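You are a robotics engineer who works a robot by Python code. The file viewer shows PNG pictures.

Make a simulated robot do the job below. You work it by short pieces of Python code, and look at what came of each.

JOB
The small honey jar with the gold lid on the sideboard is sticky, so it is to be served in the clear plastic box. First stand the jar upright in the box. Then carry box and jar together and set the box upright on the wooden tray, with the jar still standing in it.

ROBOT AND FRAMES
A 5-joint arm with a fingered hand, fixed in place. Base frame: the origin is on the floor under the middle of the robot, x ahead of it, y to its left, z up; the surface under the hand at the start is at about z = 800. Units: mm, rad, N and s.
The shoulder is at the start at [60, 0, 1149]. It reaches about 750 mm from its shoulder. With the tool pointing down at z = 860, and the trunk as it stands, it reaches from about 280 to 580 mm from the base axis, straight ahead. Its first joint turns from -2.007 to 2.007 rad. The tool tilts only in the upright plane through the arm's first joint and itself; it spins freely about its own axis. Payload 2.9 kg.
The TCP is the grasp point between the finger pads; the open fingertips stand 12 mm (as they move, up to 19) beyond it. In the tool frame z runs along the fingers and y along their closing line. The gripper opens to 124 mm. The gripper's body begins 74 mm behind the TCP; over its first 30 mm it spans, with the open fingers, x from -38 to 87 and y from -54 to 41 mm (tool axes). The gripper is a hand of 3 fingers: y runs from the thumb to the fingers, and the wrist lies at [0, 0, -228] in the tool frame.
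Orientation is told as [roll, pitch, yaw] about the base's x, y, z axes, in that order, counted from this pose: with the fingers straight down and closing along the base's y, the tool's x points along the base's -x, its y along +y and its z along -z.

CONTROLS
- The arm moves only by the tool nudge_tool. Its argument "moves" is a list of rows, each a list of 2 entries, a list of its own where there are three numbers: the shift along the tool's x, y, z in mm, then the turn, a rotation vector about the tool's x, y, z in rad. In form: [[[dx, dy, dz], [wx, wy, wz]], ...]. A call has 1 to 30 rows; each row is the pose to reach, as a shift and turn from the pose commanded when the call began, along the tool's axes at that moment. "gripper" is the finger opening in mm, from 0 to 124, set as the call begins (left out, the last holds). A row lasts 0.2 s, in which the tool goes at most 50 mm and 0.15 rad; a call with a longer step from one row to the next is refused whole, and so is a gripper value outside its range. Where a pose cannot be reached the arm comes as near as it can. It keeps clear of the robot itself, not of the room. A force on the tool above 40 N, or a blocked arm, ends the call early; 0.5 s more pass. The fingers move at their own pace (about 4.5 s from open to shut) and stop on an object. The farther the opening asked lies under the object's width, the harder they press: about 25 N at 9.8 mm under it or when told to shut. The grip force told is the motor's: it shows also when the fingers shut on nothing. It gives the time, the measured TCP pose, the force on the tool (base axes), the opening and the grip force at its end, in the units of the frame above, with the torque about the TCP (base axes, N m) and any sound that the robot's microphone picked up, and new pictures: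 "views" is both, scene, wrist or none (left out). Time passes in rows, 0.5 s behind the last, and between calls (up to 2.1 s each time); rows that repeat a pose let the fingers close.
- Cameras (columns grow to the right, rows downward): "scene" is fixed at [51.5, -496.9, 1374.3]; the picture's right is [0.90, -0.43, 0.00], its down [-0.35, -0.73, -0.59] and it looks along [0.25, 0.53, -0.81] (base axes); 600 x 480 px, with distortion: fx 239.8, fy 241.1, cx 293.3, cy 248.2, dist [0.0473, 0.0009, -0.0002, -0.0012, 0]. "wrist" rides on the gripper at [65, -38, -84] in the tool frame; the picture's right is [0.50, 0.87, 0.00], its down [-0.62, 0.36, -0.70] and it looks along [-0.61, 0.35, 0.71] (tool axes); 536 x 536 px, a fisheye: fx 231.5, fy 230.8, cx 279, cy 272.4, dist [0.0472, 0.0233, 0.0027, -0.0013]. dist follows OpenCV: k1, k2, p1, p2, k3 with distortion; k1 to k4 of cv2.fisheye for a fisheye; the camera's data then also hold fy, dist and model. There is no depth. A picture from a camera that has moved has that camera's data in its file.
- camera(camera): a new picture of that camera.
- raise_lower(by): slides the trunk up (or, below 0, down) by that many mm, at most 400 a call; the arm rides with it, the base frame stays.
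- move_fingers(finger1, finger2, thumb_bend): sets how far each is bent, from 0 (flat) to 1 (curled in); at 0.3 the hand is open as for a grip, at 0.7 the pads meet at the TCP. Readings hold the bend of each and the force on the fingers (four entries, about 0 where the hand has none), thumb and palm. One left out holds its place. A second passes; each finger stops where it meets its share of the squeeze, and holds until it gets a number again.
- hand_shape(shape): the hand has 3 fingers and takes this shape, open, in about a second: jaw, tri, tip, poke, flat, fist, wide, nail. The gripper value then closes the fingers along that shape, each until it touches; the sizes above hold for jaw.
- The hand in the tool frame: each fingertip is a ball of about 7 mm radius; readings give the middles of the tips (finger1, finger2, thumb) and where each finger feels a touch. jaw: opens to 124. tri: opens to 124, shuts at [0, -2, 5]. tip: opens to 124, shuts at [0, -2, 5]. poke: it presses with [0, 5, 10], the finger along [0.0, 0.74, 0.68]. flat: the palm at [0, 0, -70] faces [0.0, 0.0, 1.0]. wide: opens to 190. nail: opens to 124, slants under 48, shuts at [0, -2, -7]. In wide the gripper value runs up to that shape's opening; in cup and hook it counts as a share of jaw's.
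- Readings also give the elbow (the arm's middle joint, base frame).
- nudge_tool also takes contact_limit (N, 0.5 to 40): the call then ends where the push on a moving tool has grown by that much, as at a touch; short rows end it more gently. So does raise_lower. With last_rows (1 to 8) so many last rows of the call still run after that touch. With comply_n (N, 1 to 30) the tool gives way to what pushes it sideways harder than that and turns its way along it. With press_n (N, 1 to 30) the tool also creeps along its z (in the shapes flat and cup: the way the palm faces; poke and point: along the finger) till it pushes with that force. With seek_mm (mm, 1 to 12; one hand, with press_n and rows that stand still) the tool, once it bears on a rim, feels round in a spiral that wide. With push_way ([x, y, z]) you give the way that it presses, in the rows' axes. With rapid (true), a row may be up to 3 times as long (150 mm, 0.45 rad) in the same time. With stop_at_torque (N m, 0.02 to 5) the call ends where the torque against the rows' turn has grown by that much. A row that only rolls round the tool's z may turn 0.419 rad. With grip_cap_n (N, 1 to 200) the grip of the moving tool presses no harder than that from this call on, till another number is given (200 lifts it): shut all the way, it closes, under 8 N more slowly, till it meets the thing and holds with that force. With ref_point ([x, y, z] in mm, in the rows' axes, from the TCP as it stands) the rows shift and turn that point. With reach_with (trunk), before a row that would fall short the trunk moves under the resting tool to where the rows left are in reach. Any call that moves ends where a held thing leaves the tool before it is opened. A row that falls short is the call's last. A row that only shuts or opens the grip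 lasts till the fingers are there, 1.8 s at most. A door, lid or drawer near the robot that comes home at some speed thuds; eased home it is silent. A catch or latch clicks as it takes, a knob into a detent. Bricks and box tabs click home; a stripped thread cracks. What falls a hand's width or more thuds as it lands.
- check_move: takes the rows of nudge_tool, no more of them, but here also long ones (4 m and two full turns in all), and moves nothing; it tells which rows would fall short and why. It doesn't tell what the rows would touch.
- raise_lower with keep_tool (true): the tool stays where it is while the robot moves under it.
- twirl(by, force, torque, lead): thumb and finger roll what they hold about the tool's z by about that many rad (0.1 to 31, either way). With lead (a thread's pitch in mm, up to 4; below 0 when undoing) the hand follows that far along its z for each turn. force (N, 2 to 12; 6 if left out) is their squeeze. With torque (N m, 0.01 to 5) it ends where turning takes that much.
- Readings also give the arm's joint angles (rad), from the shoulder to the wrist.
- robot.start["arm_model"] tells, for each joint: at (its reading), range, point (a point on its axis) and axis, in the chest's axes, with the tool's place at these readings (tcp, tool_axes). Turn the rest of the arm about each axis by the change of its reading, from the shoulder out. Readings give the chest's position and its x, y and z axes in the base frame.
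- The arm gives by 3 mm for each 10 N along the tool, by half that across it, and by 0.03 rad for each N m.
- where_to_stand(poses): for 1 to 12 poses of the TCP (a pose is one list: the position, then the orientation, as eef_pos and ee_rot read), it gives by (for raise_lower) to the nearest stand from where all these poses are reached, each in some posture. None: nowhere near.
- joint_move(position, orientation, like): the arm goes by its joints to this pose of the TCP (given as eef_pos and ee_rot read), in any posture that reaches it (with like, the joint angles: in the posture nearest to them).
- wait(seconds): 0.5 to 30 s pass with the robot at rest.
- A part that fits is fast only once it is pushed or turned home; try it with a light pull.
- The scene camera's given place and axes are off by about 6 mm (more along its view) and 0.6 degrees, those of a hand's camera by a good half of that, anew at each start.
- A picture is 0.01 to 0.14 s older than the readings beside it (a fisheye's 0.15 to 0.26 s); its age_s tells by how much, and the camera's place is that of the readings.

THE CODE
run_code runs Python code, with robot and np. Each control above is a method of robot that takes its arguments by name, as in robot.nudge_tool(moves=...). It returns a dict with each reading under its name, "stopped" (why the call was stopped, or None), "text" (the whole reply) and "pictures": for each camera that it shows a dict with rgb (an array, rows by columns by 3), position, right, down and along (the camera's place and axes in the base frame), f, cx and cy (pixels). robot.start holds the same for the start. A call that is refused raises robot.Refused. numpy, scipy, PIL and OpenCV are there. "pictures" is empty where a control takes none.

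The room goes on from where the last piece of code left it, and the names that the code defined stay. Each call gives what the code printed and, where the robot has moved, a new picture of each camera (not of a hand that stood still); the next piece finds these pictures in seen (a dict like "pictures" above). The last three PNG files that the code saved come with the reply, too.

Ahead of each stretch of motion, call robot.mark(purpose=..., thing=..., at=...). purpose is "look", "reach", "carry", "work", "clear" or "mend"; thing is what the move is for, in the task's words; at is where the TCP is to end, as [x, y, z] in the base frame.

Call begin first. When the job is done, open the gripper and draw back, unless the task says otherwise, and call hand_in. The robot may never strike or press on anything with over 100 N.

Request:
begin()

```text
The code runs in /workdir/runs/start0.
time: 0.0
eef_pos: [370.2, -220.8, 1056.8]
ee_rot: [0.001, 0.001, 0.0]
wrist_force: [0.2, -0.5, -0.2]
ft_torque: [-0.05, 0.02, 0.0]
grip_width: 124.2
gripper_force: 0.0
shape: jaw
bend: [0.3, 0.3, 0.3]
finger forces: [0.0, 0.0, 0.1, 0.1, 0.0, 0.0]
fingertips: [[58.9, 34.1, 5.1], [-59.3, 34.4, 4.9], [0.0, -69.3, 4.6]]
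joint angles: [0.62, 0.527, 0.0, 1.642, 0.0, 0.972, -2.19]
elbow: [204.6, -98.8, 1387.7]
trunk travel left (down, up): [-690.0, 300.0]
chest position: [1.0, 0.8, 1148.9]
chest axes: [[1.0, 0.0, -0.0004], [0.0, 1.0, -0.0002], [0.0004, 0.0002, 1.0]]
at 0 s; pictures: scene, wrist
```

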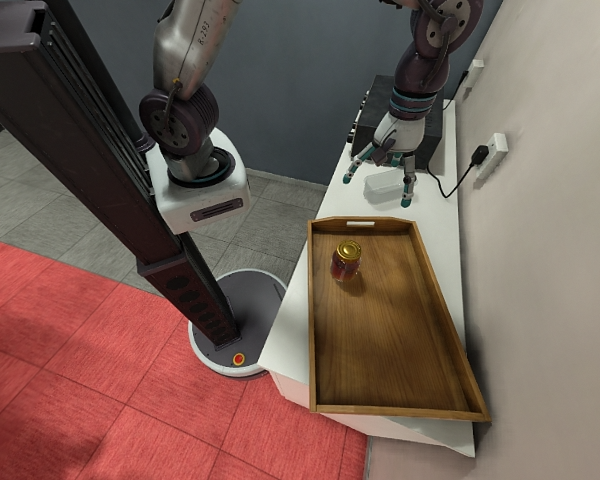

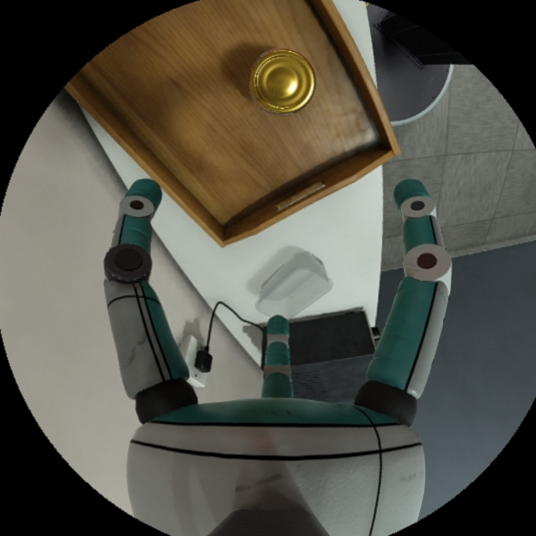

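```python
from PIL import Image
import cv2, json
s=robot.start
print(s.keys())
for k,v in s.items():
    if k not in('pictures',): print(k,v)
for c,p in s['pictures'].items():
    print(c,{k:v for k,v in p.items() if k!='rgb'})
def crop(p,box,sc,name):
    im=Image.fromarray(p['rgb']).crop(box)
    im=im.resize((im.width*sc,im.height*sc),Image.BICUBIC); im.save(name)
crop(s['pictures']['scene'],(290,130,470,310),6,'a.png')
crop(s['pictures']['wrist'],(220,220,380,350),7,'b.png')
crop(s['pictures']['wrist'],(220,20,360,150),7,'c.png')
```

```text
dict_keys(['stopped', 'text', 'time', 'eef_pos', 'ee_rot', 'wrist_force', 'ft_torque', 'grip_width', 'gripper_force', 'shape', 'bend', 'finger forces', 'fingertips', 'joint angles', 'elbow', 'trunk travel left (down, up)', 'chest position', 'chest axes', 'pictures', 'arm_model'])
stopped None
text time: 0.0
eef_pos: [370.2, -220.8, 1056.8]
ee_rot: [0.001, 0.001, 0.0]
wrist_force: [0.2, -0.5, -0.2]
ft_torque: [-0.05, 0.02, 0.0]
grip_width: 124.2
gripper_force: 0.0
shape: jaw
bend: [0.3, 0.3, 0.3]
finger forces: [0.0, 0.0, 0.1, 0.1, 0.0, 0.0]
fingertips: [[58.9, 34.1, 5.1], [-59.3, 34.4, 4.9], [0.0, -69.3, 4.6]]
joint angles: [0.62, 0.527, 0.0, 1.642, 0.0, 0.972, -2.19]
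elbow: [204.6, -98.8, 1387.7]
trunk travel left (down, up): [-690.0, 300.0]
chest position: [1.0, 0.8, 1148.9]
chest axes: [[1.0, 0.0, -0.0004], [0.0, 1.0, -0.0002], [0.0004, 0.0002, 1.0]]
time 0.0
eef_pos [370.2, -220.8, 1056.8]
ee_rot [0.001, 0.001, 0.0]
wrist_force [0.2, -0.5, -0.2]
ft_torque [-0.05, 0.02, 0.0]
grip_width 124.2
gripper_force 0.0
shape jaw
bend [0.3, 0.3, 0.3]
finger forces [0.0, 0.0, 0.1, 0.1, 0.0, 0.0]
fingertips [[58.9, 34.1, 5.1], [-59.3, 34.4, 4.9], [0.0, -69.3, 4.6]]
joint angles [0.62, 0.527, 0.0, 1.642, 0.0, 0.972, -2.19]
elbow [204.6, -98.8, 1387.7]
trunk travel left (down, up) [-690.0, 300.0]
chest position [1.0, 0.8, 1148.9]
chest axes [[1.0, 0.0, -0.0004], [0.0, 1.0, -0.0002], [0.0004, 0.0002, 1.0]]
arm_model {'at': [0.61924, 0.52761, 0.0, 1.64235, 0.0, 0.97145, -2.19004], 'range': [[-1.95477, 1.95477], [-0.31416, 2.70526], [0.0, 0.0], [0.03491, 2.56563], [0.0, 0.0], [-2.00713, 2.00713], [-3.00197, 3.00197]], 'point': [[59.6, -0.2, -99.9], [59.6, -0.2, 0.1], [95.7, -26.0, 76.3], [203.1, -102.7, 237.4], [266.9, -148.1, 223.8], [370.4, -221.9, 137.1], [370.4, -221.8, 67.1]], 'axis': [[0.0004, 0.0002, -1.0], [0.5805, 0.8143, 0.0004], [0.0, 0.0, 0.0], [0.5805, 0.8143, 0.0004], [0.0, 0.0, 0.0], [0.5805, 0.8143, 0.0004], [0.0005, 0.0001, -1.0]], 'slides': [False, False, False, False, False, False, False], 'tcp': [370.5, -221.8, -91.1], 'tool_axes': [[-1.0, 0.0, -0.0005], [0.0, 1.0, 0.0001], [0.0005, 0.0001, -1.0]]}
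scene {'position': array([  51.5, -496.9, 1374.3]), 'right': array([ 0.9029, -0.4298,  0.    ]), 'down': array([-0.3481, -0.7313, -0.5866]), 'along': array([ 0.2521,  0.5297, -0.8099]), 'f': 239.8, 'cx': 293.3, 'cy': 248.2, 'fy': 241.1, 'dist': array([ 0.0473,  0.0009, -0.0002, -0.0012,  0.    ]), 'model': 'radial', 'age_s': 0.08}
wrist {'position': array([ 306.7, -259.2, 1141.6]), 'right': array([-0.4987,  0.8667, -0.0013]), 'down': array([0.6181, 0.3566, 0.7007]), 'along': array([ 0.6077,  0.3486, -0.7135]), 'f': 231.5, 'cx': 279.0, 'cy': 272.4, 'fy': 230.8, 'dist': array([ 0.0472,  0.0233,  0.0027, -0.0013]), 'model': 'fisheye', 'age_s': 0.192}
at 0 s; pictures: a.png, b.png, c.png
```

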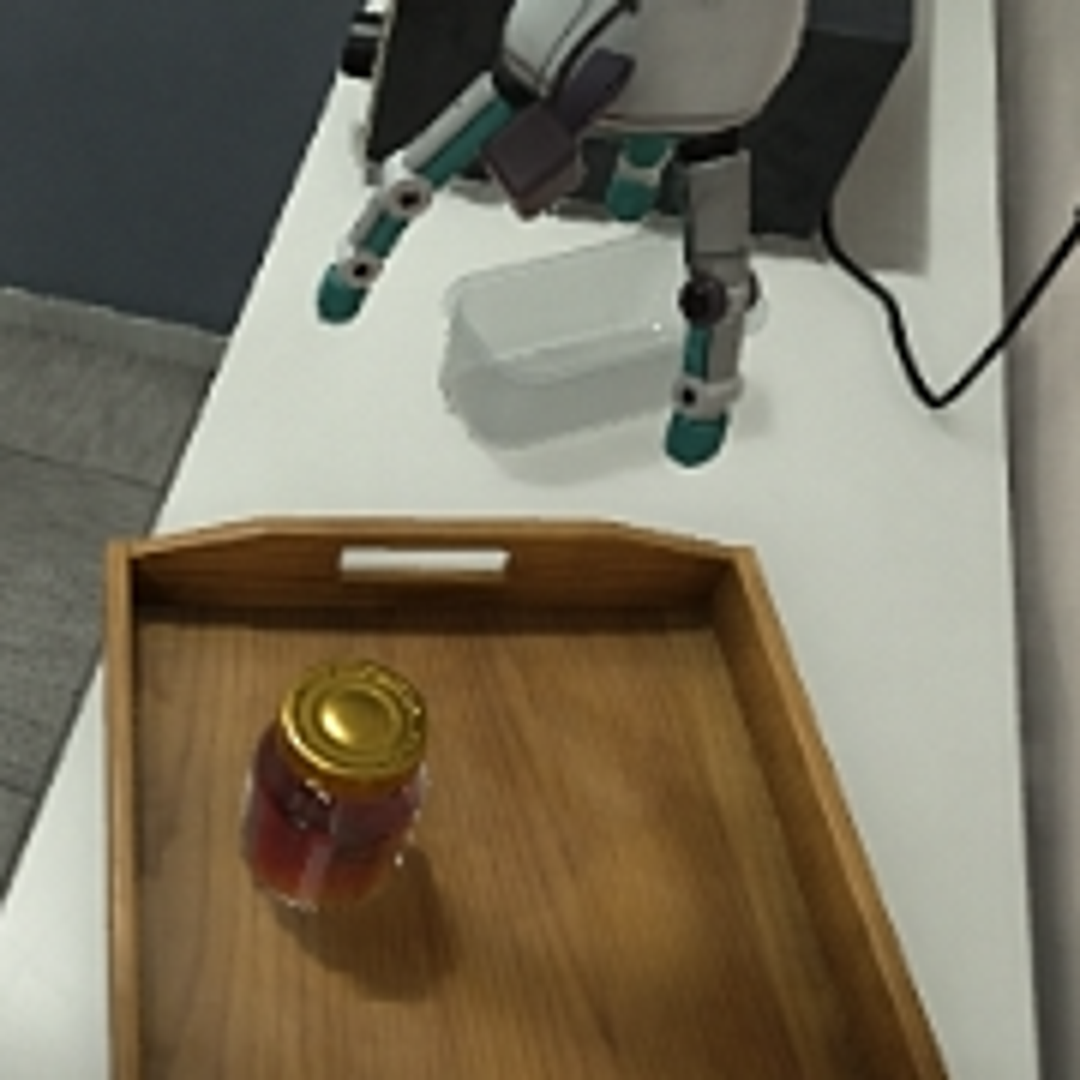

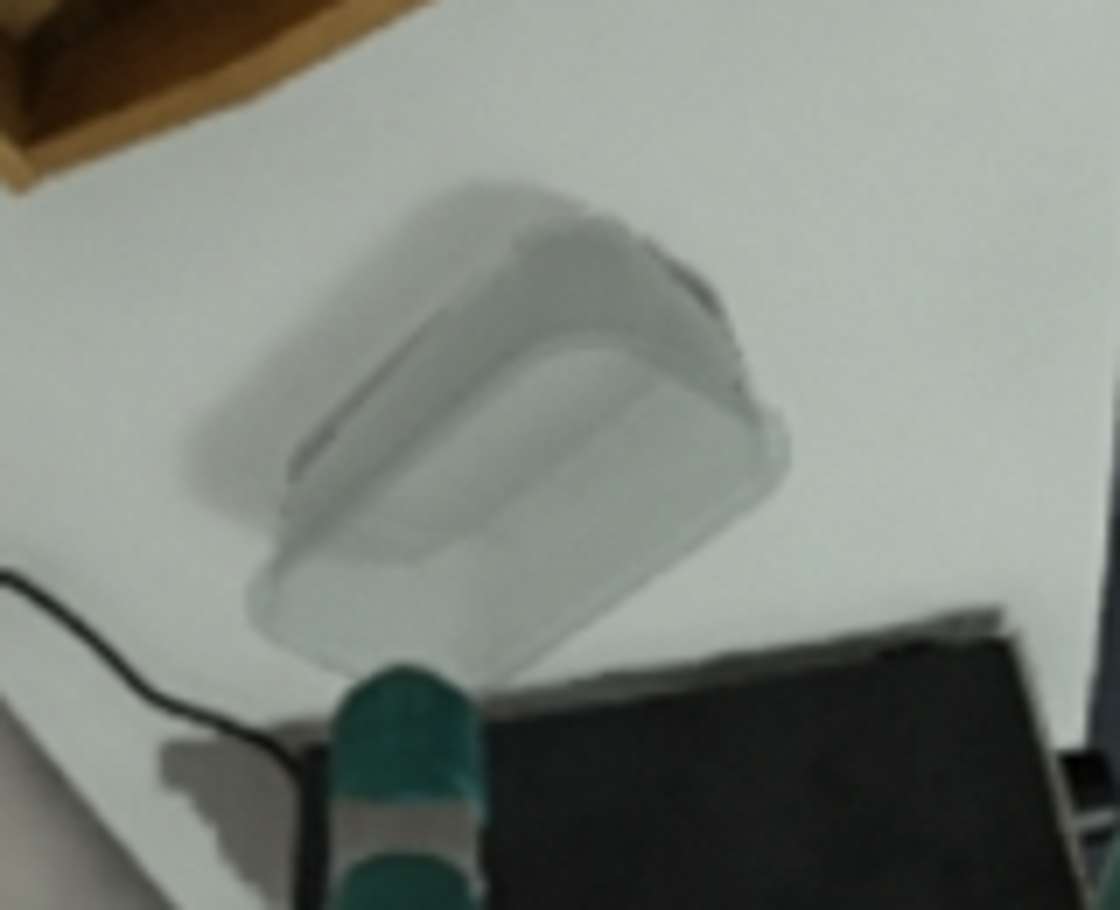

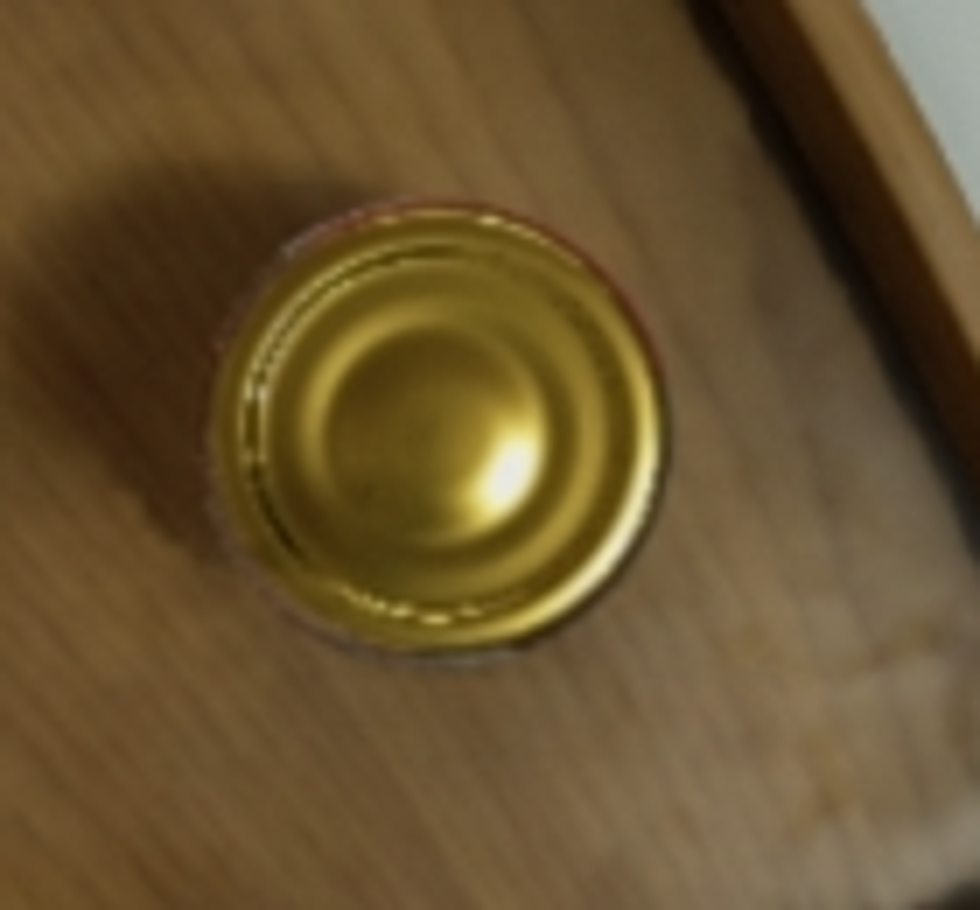

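```python
from scipy.spatial.transform import Rotation as Rot
from scipy.optimize import least_squares
np.set_printoptions(precision=2,suppress=True)
def K(p): return np.array([[p['f'],0,p['cx']],[0,p['fy'],p['cy']],[0,0,1.]])
def Rc(p): return np.array([p['right'],p['down'],p['along']]).T
def ray(p,uv):
    uv=np.array(uv,float).reshape(-1,1,2)
    if p['model']=='fisheye': n=cv2.fisheye.undistortPoints(uv,K(p),np.array(p['dist'],float))
    else: n=cv2.undistortPoints(uv,K(p),np.array(p['dist'],float))
    n=n.reshape(-1,2); d=np.c_[n,np.ones(len(n))]@Rc(p).T
    d/=np.linalg.norm(d,axis=1)[:,None]
    return d if len(d)>1 else d[0]
def proj(p,X):
    X=np.array(X,float).reshape(-1,3); c=(X-p['position'])@Rc(p)
    if p['model']=='fisheye':
        r=np.hypot(c[:,0],c[:,1]); th=np.arctan2(r,c[:,2]); k=p['dist']
        td=th*(1+k[0]*th**2+k[1]*th**4+k[2]*th**6+k[3]*th**8)
        return np.c_[p['f']*td*c[:,0]/r+p['cx'],p['fy']*td*c[:,1]/r+p['cy']]
    u,_=cv2.projectPoints(c,np.zeros(3),np.zeros(3),K(p),np.array(p['dist'],float)); return u.reshape(-1,2)
def onz(p,uv,z):
    d=np.atleast_2d(ray(p,uv)); t=(z-p['position'][2])/d[:,2]; r=p['position']+d*t[:,None]
    return r if len(r)>1 else r[0]
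def tri(obs):
    A=np.zeros((3,3));b=np.zeros(3)
    for p,uv in obs:
        d=ray(p,uv);M=np.eye(3)-np.outer(d,d);A+=M;b+=M@p['position']
    X=np.linalg.solve(A,b)
    return X,[float(np.linalg.norm(np.cross(X-p['position'],ray(p,uv)))) for p,uv in obs]
S0=s['pictures']['scene'];W0=s['pictures']['wrist']
def cp(box,sc,x,y): return (box[0]+(x+.5)/sc-.5, box[1]+(y+.5)/sc-.5)
a=lambda x,y:cp((290,130),6,x,y); b=lambda x,y:cp((220,220),7,x,y); c=lambda x,y:cp((220,20),7,x,y)
print('lid',tri([(S0,a(354,718)),(W0,c(440,430))]))
L,_=tri([(S0,a(354,718)),(W0,c(440,430))])
print(onz(W0,[c(218,430),c(662,430),c(440,207),c(440,650)],L[2]))
print(onz(S0,[a(280,718),a(428,722),a(354,660),a(354,778)],L[2]))
print('tray corner', tri([(S0,a(750,548)),(W0,b(20,192))]), tri([(S0,a(108,543)),(W0,(400,153))]))
for z in (800,810): print(onz(S0,[a(310,910)],z))
# fingertips
R0=np.diag([-1,1,-1.])
for t in s['fingertips']:
    X=np.array(s['eef_pos'])+R0@t
    print(X,proj(S0,X),(proj(S0,X)-[290,130]+.5)*6,proj(W0,X))
# average of still pictures
def avg(cam,n=8):
    ps=[robot.camera(camera=cam)['pictures'][cam] for i in range(n)]
    q=dict(ps[-1]); q['rgb']=np.mean([p['rgb'].astype(float) for p in ps],0).round().astype(np.uint8); return q
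S0a=avg('scene');W0a=avg('wrist')
def cropc(p,box,sc,name,lo=None,hi=None,pts=None,lines=None):
    im=Image.fromarray(p['rgb']).crop(box)
    im=np.array(im.resize((im.width*sc,im.height*sc),Image.LANCZOS)).astype(float)
    if lo is not None: im=np.clip((im-lo)/(hi-lo),0,1)*255
    im=np.ascontiguousarray(im.astype(np.uint8))
    if pts is not None:
        for u in proj(p,pts):
            u=(u-box[:2]+.5)*sc-.5; cv2.circle(im,(int(u[0]),int(u[1])),2,(255,0,0),-1)
    Image.fromarray(im).save(name)
cropc(S0a,(350,155,430,220),13,'a.png',120,230)
cropc(W0a,(240,235,345,330),10,'b.png',90,200)
crop(S0a,(240,40,540,480),3,'c.png')
```

```text
lid (array([ 302.58, -260.52,  927.43]), [1.5910907023849274, 1.591090702384774])
[[ 313.72 -281.59  927.43]
 [ 288.13 -237.7   927.43]
 [ 279.53 -272.11  927.43]
 [ 324.21 -246.12  927.43]]
[[ 278.2  -249.61  927.43]
 [ 327.9  -275.33  927.43]
 [ 319.   -238.14  927.43]
 [ 288.6  -284.7   927.43]]
tray corner (array([ 542.29, -229.52,  871.89]), [7.93041390047479, 7.930413900474862]) (array([287.8 , -97.92, 868.93]), [2.214758507019272, 2.2147585070192504])
[ 299.69 -275.03  800.  ]
[ 295.37 -278.89  810.  ]
[ 311.3 -186.7 1051.7] [[342.95 185.02]] [[320.69 333.14]] [[412.54 197.13]]
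[ 429.5 -186.4 1051.9] [[390.04 168.79]] [[603.22 235.75]] [[281.74 326.44]]
[ 370.2 -290.1 1052.2] [[400.04 208.65]] [[663.25 474.89]] [[149.13 196.02]]
at 0 s; pictures: a.png, b.png, c.png
```

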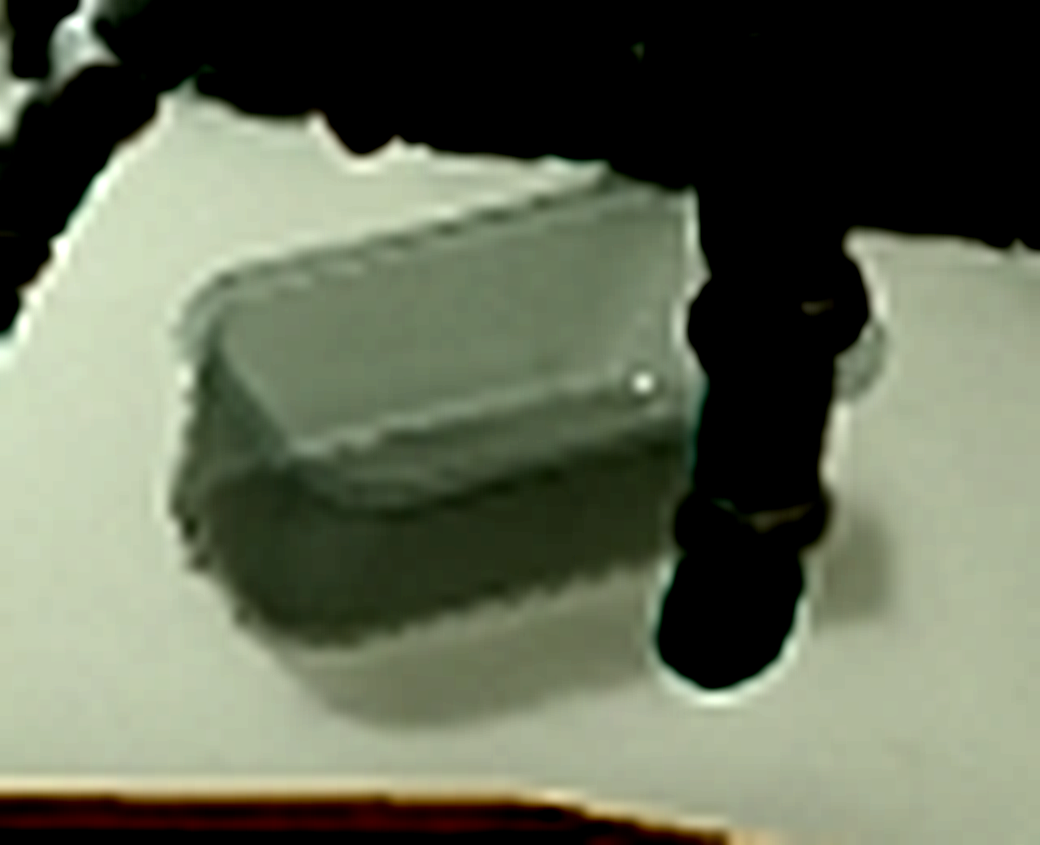

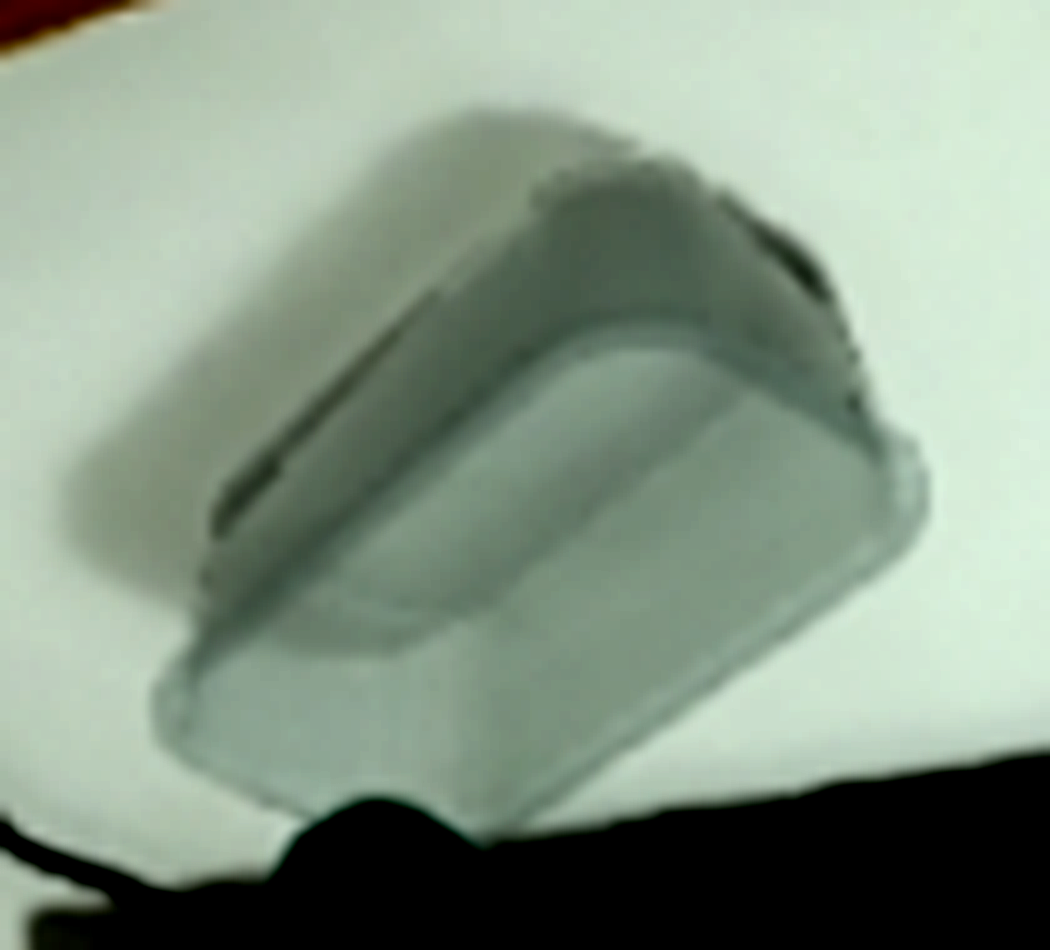

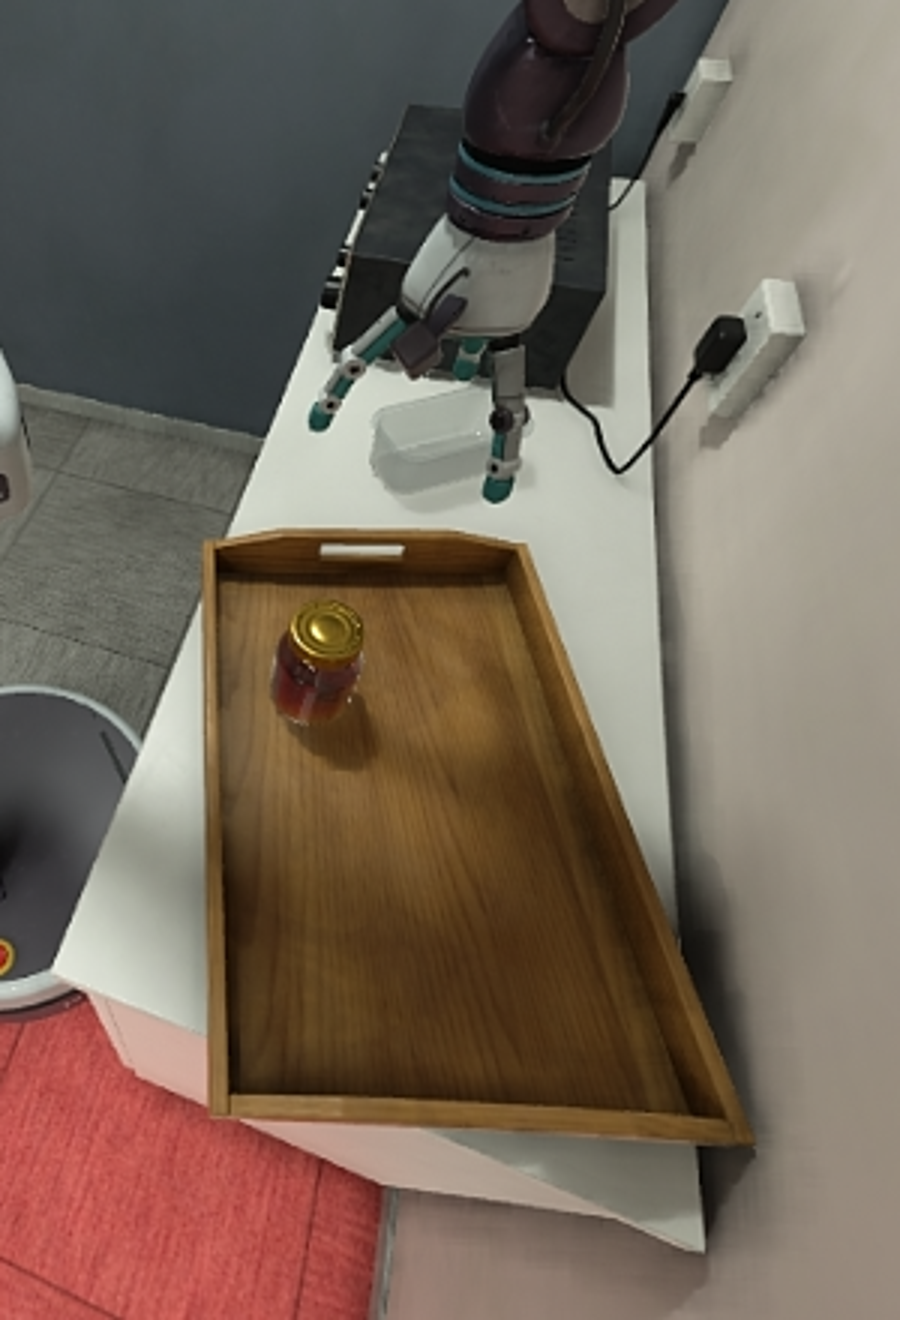

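```python
from PIL import ImageDraw
def tiles(p,centers,name,r=12,sc=12,cols=4):
    n=len(centers); w=2*r*sc; rows=(n+cols-1)//cols
    out=Image.new('RGB',(w*cols,w*rows))
    for i,(u,v) in enumerate(centers):
        u=int(round(u));v=int(round(v))
        im=Image.fromarray(p['rgb']).crop((u-r,v-r,u+r,v+r)).resize((w,w),Image.LANCZOS)
        d=ImageDraw.Draw(im)
        for k in range(-r,r):
            if (u+k)%5==0: x=(k+r+.5)*sc; d.line([x,0,x,8],fill='red'); d.text((x-8,9),str(u+k),fill='red')
            if (v+k)%5==0: y=(k+r+.5)*sc; d.line([0,y,8,y],fill='red'); d.text((10,y-5),str(v+k),fill='red')
        for k in range(-r,r):
            for j in range(-r,r):
                if (u+k)%5==0 and (v+j)%5==0: x=(k+r+.5)*sc;y=(j+r+.5)*sc; d.ellipse([x-1,y-1,x+1,y+1],fill='red')
        out.paste(im,((i%cols)*w,(i//cols)*w))
    out.save(name)
tiles(S0a,[(346,180),(394,163),(406,203),(349,249),(308,221),(415,221),(310,411),(490,420),(348,223),(374,223),(446,196),(352,160)],'a.png')
tiles(W0a,[(410,193),(278,325),(146,193),(398,153),(223,245),(279,205),(322,185),(218,302),(363,308),(66,88),(258,325),(204,360)],'b.png',r=20,sc=8)
```

```text
at 0 s; pictures: a.png, b.png
```

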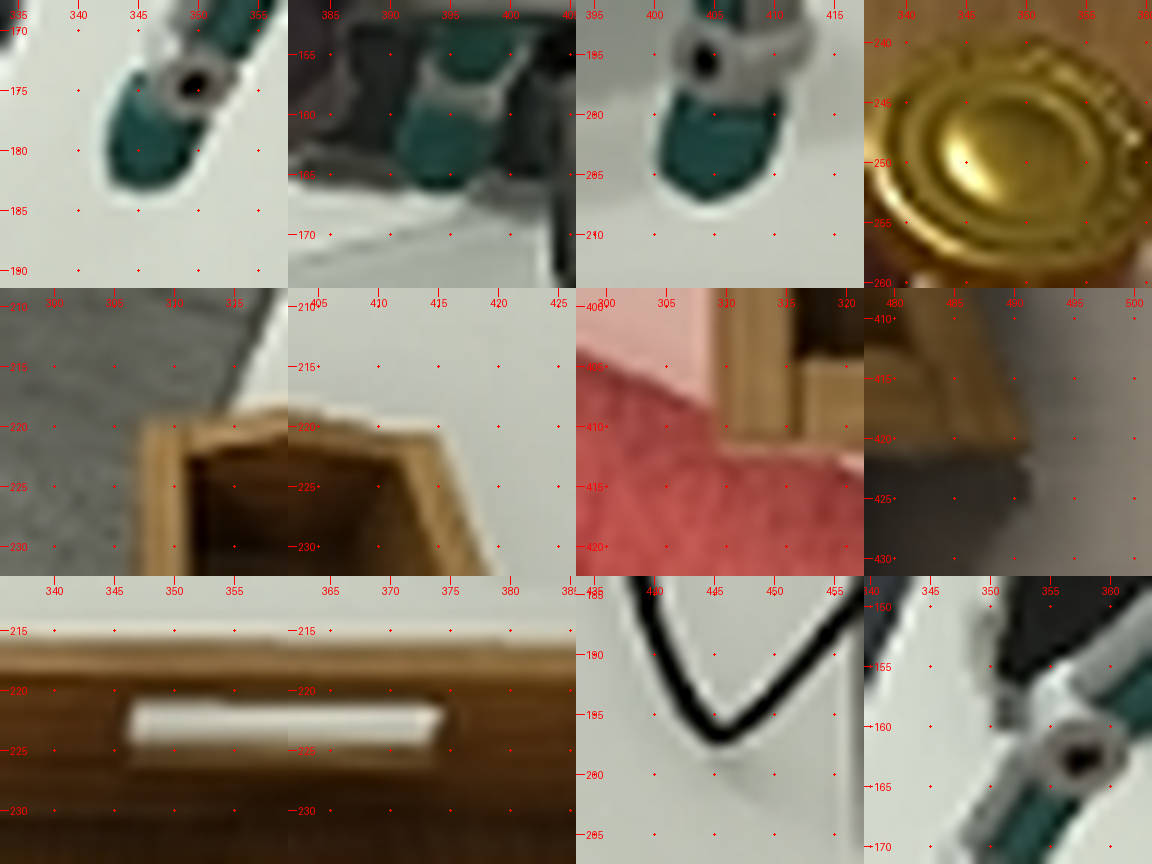

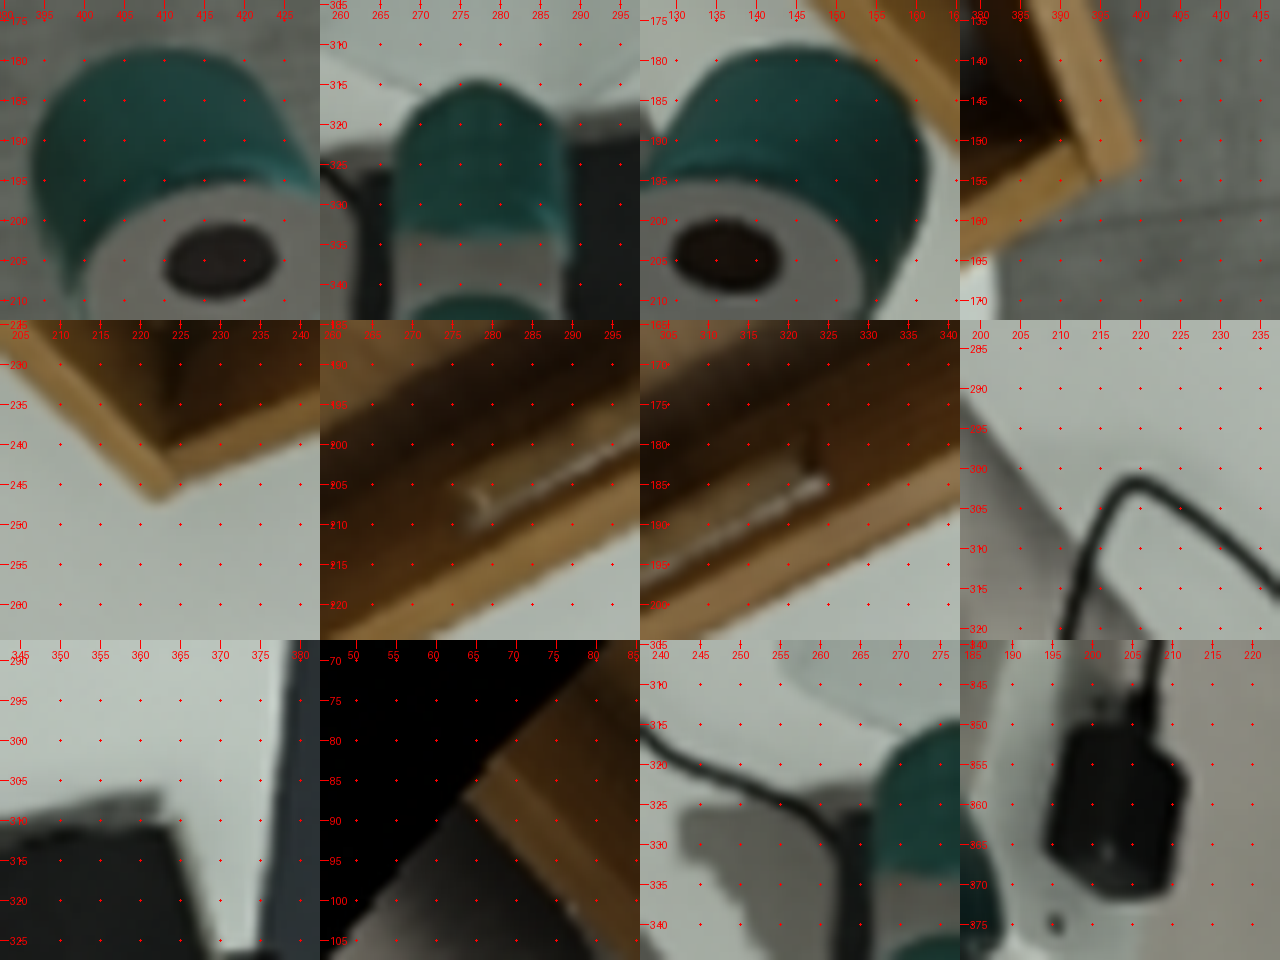

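```python
def Rtool(rot): return Rot.from_euler('xyz',rot).as_matrix()@R0
def corr(p,x,local):
    q=dict(p); R=Rc(p); U,_,Vt=np.linalg.svd(R); R=U@Vt
    q['position']=np.array(p['position'])+R@x[:3]
    R2=R@Rot.from_rotvec(x[3:6]).as_matrix()
    q['right'],q['down'],q['along']=R2.T
    return q
def edgepts(p,p0,p1,n=8,w=4):
    g=p['rgb'].astype(float).mean(2); from scipy.ndimage import map_coordinates as mc
    p0=np.array(p0,float);p1=np.array(p1,float);t=(p1-p0)/np.linalg.norm(p1-p0);nn=np.array([-t[1],t[0]]);o=[]
    for f in np.linspace(0,1,n):
        q=p0+(p1-p0)*f; k=np.arange(-w,w+.01,.1)
        v=np.mean([mc(g,[(q[1]+k*nn[1]+j*t[1]),(q[0]+k*nn[0]+j*t[0])],order=3) for j in(-1,0,1)],0)
        i=np.argmax(np.abs(np.gradient(v))); o.append(q+k[i]*nn)
    return np.array(o)
eS=np.r_[edgepts(S0a,(260,358),(303,252),5),edgepts(S0a,(318,213),(340,160),4)]
eW=np.r_[edgepts(W0a,(382,175),(381,230),3),edgepts(W0a,(380,255),(375,320),3),edgepts(W0a,(367,15),(376,80),3)]
print(onz(S0,eS,800));print(onz(W0,eW,800))
tips0=np.array(s['eef_pos'])+np.array(s['fingertips'])@Rtool(s['ee_rot']).T
def res(x):
    S=corr(S0,x[:6],0);W=corr(W0,x[6:12],1);r=[]
    r+=list(x[:3]/[5,5,9])+list(x[3:6]/.0105)+list(x[6:9]/[3,3,5])+list(x[9:12]/.006)
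    r+=list((proj(S,tips0)-[(345.8,180),(394.2,163),(404.7,203)]).ravel()/.7)
    r+=list((proj(W,tips0)-[(409.5,194),(277.4,325),(145.3,194)]).ravel()/1.5)
    cx,cy,z,th,wd,ln=x[12:18];u=np.array([np.cos(th),np.sin(th),0]);v=np.array([-u[1],u[0],0]);C=np.array([cx,cy,z])
    T=np.array([C-u*wd/2+v*ln/2,C+u*wd/2+v*ln/2,C-u*wd/2-v*ln/2,C+u*wd/2-v*ln/2])
    r+=list((proj(S,T)-[(307,219.6),(415,220.6),(309,412),(491.5,421.5)]).ravel()/.6)
    r+=list((proj(W,T[:2])-[(400.3,152.5),(222.3,247.5)]).ravel()/.6)
    Lp=x[18:21]
    r+=list((proj(S,Lp)[0]-(349,249.3))/.6)+list((proj(W,Lp)[0]-(282.4,81))/.7)
    ex,eth,zt=x[21:24]
    for P in (onz(S,eS,zt),onz(W,eW,zt)): r+=list((P[:,0]-ex-eth*P[:,1])/2.5)
    r.append((zt-800)/8); r.append(eth/.05)
    Pp=x[24:27]
    r+=list((proj(S,Pp)[0]-(445.5,197))/1.5)+list((proj(W,Pp)[0]-(219.2,302))/1.5)
    return np.array(r)
x0=np.r_[np.zeros(12),330,-380,860,-.45,300,480,302,-260,927,270,0,800,700,-150,810]
sol=least_squares(res,x0,x_scale='jac');x=sol.x
np.set_printoptions(precision=3,suppress=True)
print(x);print(sol.fun.round(1));print(np.sqrt(np.diag(np.linalg.inv(sol.jac.T@sol.jac))))
xS=x[:6];xW=x[6:12]
```

```text
[[  34.01 -356.15  800.  ]
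 [  76.63 -313.51  800.  ]
 [ 125.84 -264.97  800.  ]
 [ 181.9  -208.12  800.  ]
 [ 247.05 -142.02  800.  ]
 [ 363.74  -25.2   800.  ]
 [ 427.46   38.92  800.  ]
 [ 499.53  110.92  800.  ]
 [ 581.26  192.58  800.  ]]
[[ 328.8   -59.12  800.  ]
 [ 364.81  -23.17  800.  ]
 [ 406.14   18.51  800.  ]
 [ 451.38   62.09  800.  ]
 [ 524.35  134.8   800.  ]
 [ 625.86  234.14  800.  ]
 [ 168.11 -217.27  800.  ]
 [ 197.22 -188.69  800.  ]
 [ 227.59 -159.07  800.  ]]
[   3.354    6.248    6.307   -0.005   -0.015   -0.003    0.787    0.24
    0.226   -0.009    0.011   -0.007  323.064 -354.953  840.391   -0.457
  310.201  459.386  302.561 -257.067  907.366  380.875    0.973  799.058
  754.025 -159.879  806.794]
[ 0.7  1.2  0.7 -0.5 -1.5 -0.3  0.3  0.1  0.  -1.5  1.9 -1.2  0.5 -0.7
  0.6  0.1 -0.2  0.5 -0.   1.1  0.2 -0.6 -0.  -1.1 -0.2  0.5 -0.2  0.2
  0.4 -0.3 -0.3  0.4  0.2 -0.1 -0.1  0.6 -0.7 -0.2 -0.3  0.1 -0.5 -0.3
  0.1 -0.1 -0.3  0.   0.   0.3  0.5  0.1  0.  -0.2  0.3  0.3  0.9 -0.6
 -0.4 -0.2 -0.1 19.5  0.1 -0.1  0.  -0.1]
[ 2.754  2.592  4.587  0.005  0.005  0.005  0.798  0.708  0.804  0.004
  0.004  0.004  2.163  1.522  5.09   0.005  5.077  6.116  1.006  0.972
  3.692  3.579  0.009  6.252 24.625  8.447 19.359]
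at 0 s; pictures: none, as the robot has not moved
```

```python
def res2(x):
    r=res(x); r[-5]=0; return r
sol=least_squares(res2,x,x_scale='jac');x=sol.x;print(x);xS=x[:6];xW=x[6:12]
S=corr(S0a,xS,0);W=corr(W0a,xW,1)
def ortho(p,z,xr,yr,sc=3,lo=None,hi=None,grid=20):
    xs=np.arange(xr[0],xr[1],1/sc);ys=np.arange(yr[1],yr[0],-1/sc)
    X,Y=np.meshgrid(xs,ys);u=proj(p,np.c_[X.ravel(),Y.ravel(),np.full(X.size,z)]).astype(np.float32)
    im=cv2.remap(p['rgb'],u[:,0].reshape(X.shape),u[:,1].reshape(X.shape),cv2.INTER_CUBIC).astype(float)
    if lo is not None: im=np.clip((im-lo)/(hi-lo),0,1)*255
    im=Image.fromarray(im.astype(np.uint8));d=ImageDraw.Draw(im)
    for gx in range(int(np.ceil(xr[0]/grid))*grid,xr[1],grid):
        d.text(((gx-xr[0])*sc-8,0),str(gx),fill='red')
        for gy in range(int(np.ceil(yr[0]/grid))*grid,yr[1],grid):
            X_=(gx-xr[0])*sc;Y_=(yr[1]-gy)*sc;d.ellipse([X_-1,Y_-1,X_+1,Y_+1],fill='red')
            d.text((0,Y_-5),str(gy),fill='red')
    return im
a2=lambda x,y:cp((350,155),13,x,y); b2=lambda x,y:cp((240,235),10,x,y)
rimS=[a2(*q) for q in [(176,335),(190,298),(225,272),(300,250),(400,225),(500,197),(595,170),(884,350),(865,388),(400,515),(500,487),(600,455)]]
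rimW=[b2(*q) for q in [(152,710),(170,750),(230,785),(300,815),(530,828),(620,760),(720,690),(820,615),(890,565),(928,495),(912,440),(165,670),(640,318),(560,330),(450,412),(340,512)]]
botS=[a2(*q) for q in [(320,645),(400,630),(500,605),(600,578),(250,620),(200,570)]]
botW=[b2(*q) for q in [(215,505),(300,420),(430,292),(540,185),(640,152),(725,192),(810,255)]]
def sd(P,cx,cy,th,l,w,r):
    d=P[:,:2]-[cx,cy];u=d@[np.cos(th),np.sin(th)];v=d@[-np.sin(th),np.cos(th)]
    q=np.c_[np.abs(u)-l/2+r,np.abs(v)-w/2+r]
    return np.linalg.norm(np.maximum(q,0),axis=1)+np.minimum(q.max(1),0)-r
def rb(y):
    cx,cy,th,l,w,r,z,l2,w2=y
    return np.r_[sd(onz(S,rimS,z),cx,cy,th,l,w,r),sd(onz(W,rimW,z),cx,cy,th,l,w,r),sd(onz(S,botS,802),cx,cy,th,l2,w2,15),sd(onz(W,botW,802),cx,cy,th,l2,w2,15),(r-20)/3]
sb=least_squares(rb,[540,-60,-.2,150,100,20,860,120,70]);print(sb.x,sb.fun.round(1))
z=sb.x[6]
ortho(S,z,(400,700),(-200,80),3,100,230).save('a.png');ortho(W,z,(400,700),(-200,80),3,70,200).save('b.png')
ortho(S,840,(0,900),(-700,300),1,grid=50).save('c.png')
```

```text
[  -0.733    3.359    7.251   -0.007   -0.01     0.009    1.818    0.705
    0.244   -0.005    0.002   -0.001  320.748 -354.842  840.311   -0.469
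  310.06   458.795  301.786 -256.816  907.844  384.367    1.004  799.24
  755.649 -164.597  804.415]
[594.888 -61.464  -0.117 161.088  92.981  26.27  858.007 143.145  69.372] [ 1.5 -0.5 -0.4  0.4  0.3  1.2  2.2 -0.6  0.7  1.3 -0.4 -1.9 -0.2 -0.2
 -0.   0.2 -0.2 -1.1 -0.5 -0.9 -0.5 -1.2  0.9  0.9 -1.3 -0.3  0.6  0.6
 -2.6 -0.6  0.1  0.3 -0.9  2.1  0.9  0.5  0.8  0.9 -0.5  0.6 -1.2  2.1]
at 0 s; pictures: a.png, b.png, c.png
```

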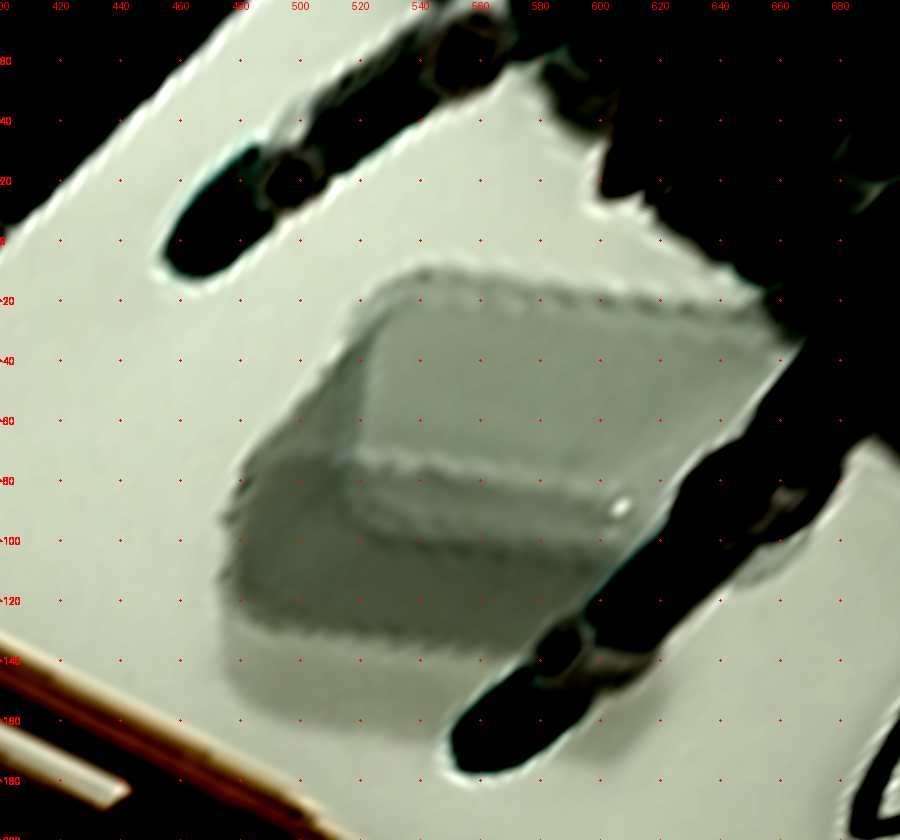

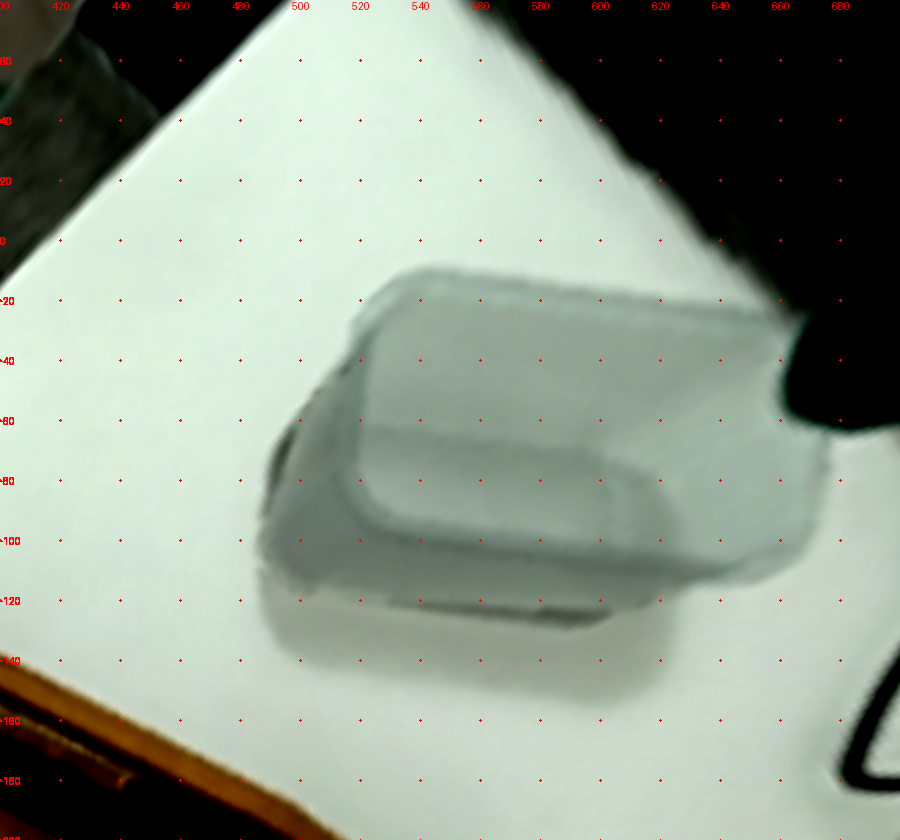

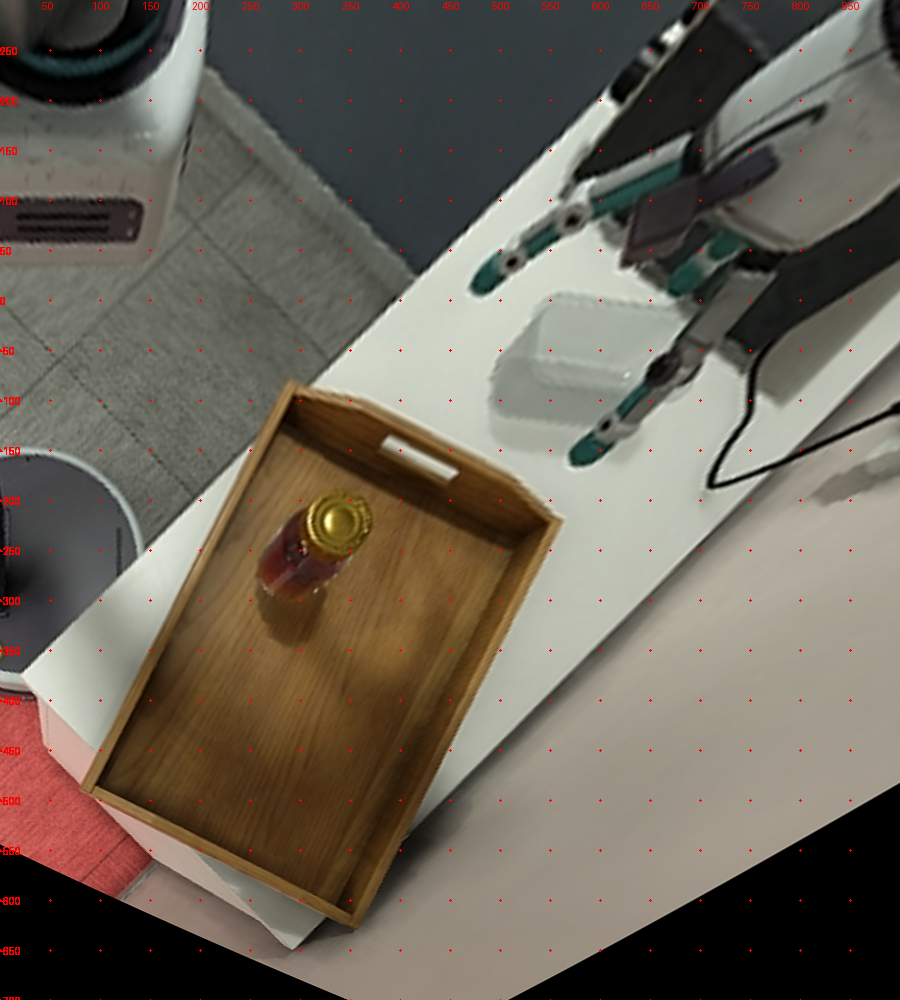

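```python
Rt=Rtool(s['ee_rot']);P=np.array(s['eef_pos'])
def totool(X): return (X-P)@Rt
for us,uw in [((349.5,174.5),(417,205)),((357.6,162.6),(427,261.5))]:
    X,e=tri([(S,us),(W,uw)]);t=totool(X);print(t,e,'r',t[:2]@[.866,.5],'side',t[:2]@[.5,-.866])
cam=totool(W['position'])
def onplane(uv,n,off):
    d=ray(W,uv)@Rt; t=(off-cam@n)/(d@n); return cam+t*d
# side view of the thumb in its plane
ys=np.arange(-100,20,1/6);zs=np.arange(-100,25,1/6);Y,Z=np.meshgrid(ys,zs)
ims=[]
for off in (0,9):
    X=P+np.c_[np.full(Y.size,off),Y.ravel(),Z.ravel()]@Rt.T;u=proj(W,X).astype(np.float32)
    im=Image.fromarray(cv2.remap(W['rgb'],u[:,0].reshape(Y.shape),u[:,1].reshape(Y.shape),cv2.INTER_CUBIC));d=ImageDraw.Draw(im)
    for gy in range(-100,20,10):
        d.text(((gy+100)*6,0),str(gy),fill='red')
        for gz in range(-100,25,10):
            d.ellipse([(gy+100)*6-1,(gz+100)*6-1,(gy+100)*6+1,(gz+100)*6+1],fill='red');d.text((0,(gz+100)*6),str(gz),fill='red')
    ims.append(np.array(im))
Image.fromarray(np.hstack(ims)).save('a.png')
def circ(c,r,z,n=40): t=np.linspace(0,2*np.pi,n,endpoint=False); return np.c_[c[0]+r*np.cos(t),c[1]+r*np.sin(t),np.full(n,z)]
J=x[18:21]
print(onz(W,[c(218,430),c(662,430),c(440,207),c(440,650)],J[2])-J)
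cropc(S,(320,230,375,290),16,'b.png',pts=np.r_[circ(J,28.5,J[2]),circ(J,34,870),circ(J,33,812)])
cropc(S,(320,230,375,290),16,'c.png',0,160)
```

```text
[ 58.835  27.312 -11.936] [0.12245228460451119, 0.1224522846044872] r 64.60709221473235 side 5.765563021673961
[ 50.693  22.206 -38.927] [0.29365541109338533, 0.29365541109371224] r 55.00283324144563 side 6.115759980301275
[[ 13.266 -24.161   0.   ]
 [-14.794  23.751   0.   ]
 [-24.1   -13.87    0.   ]
 [ 24.664  14.639   0.   ]]
at 0 s; pictures: a.png, b.png, c.png
```

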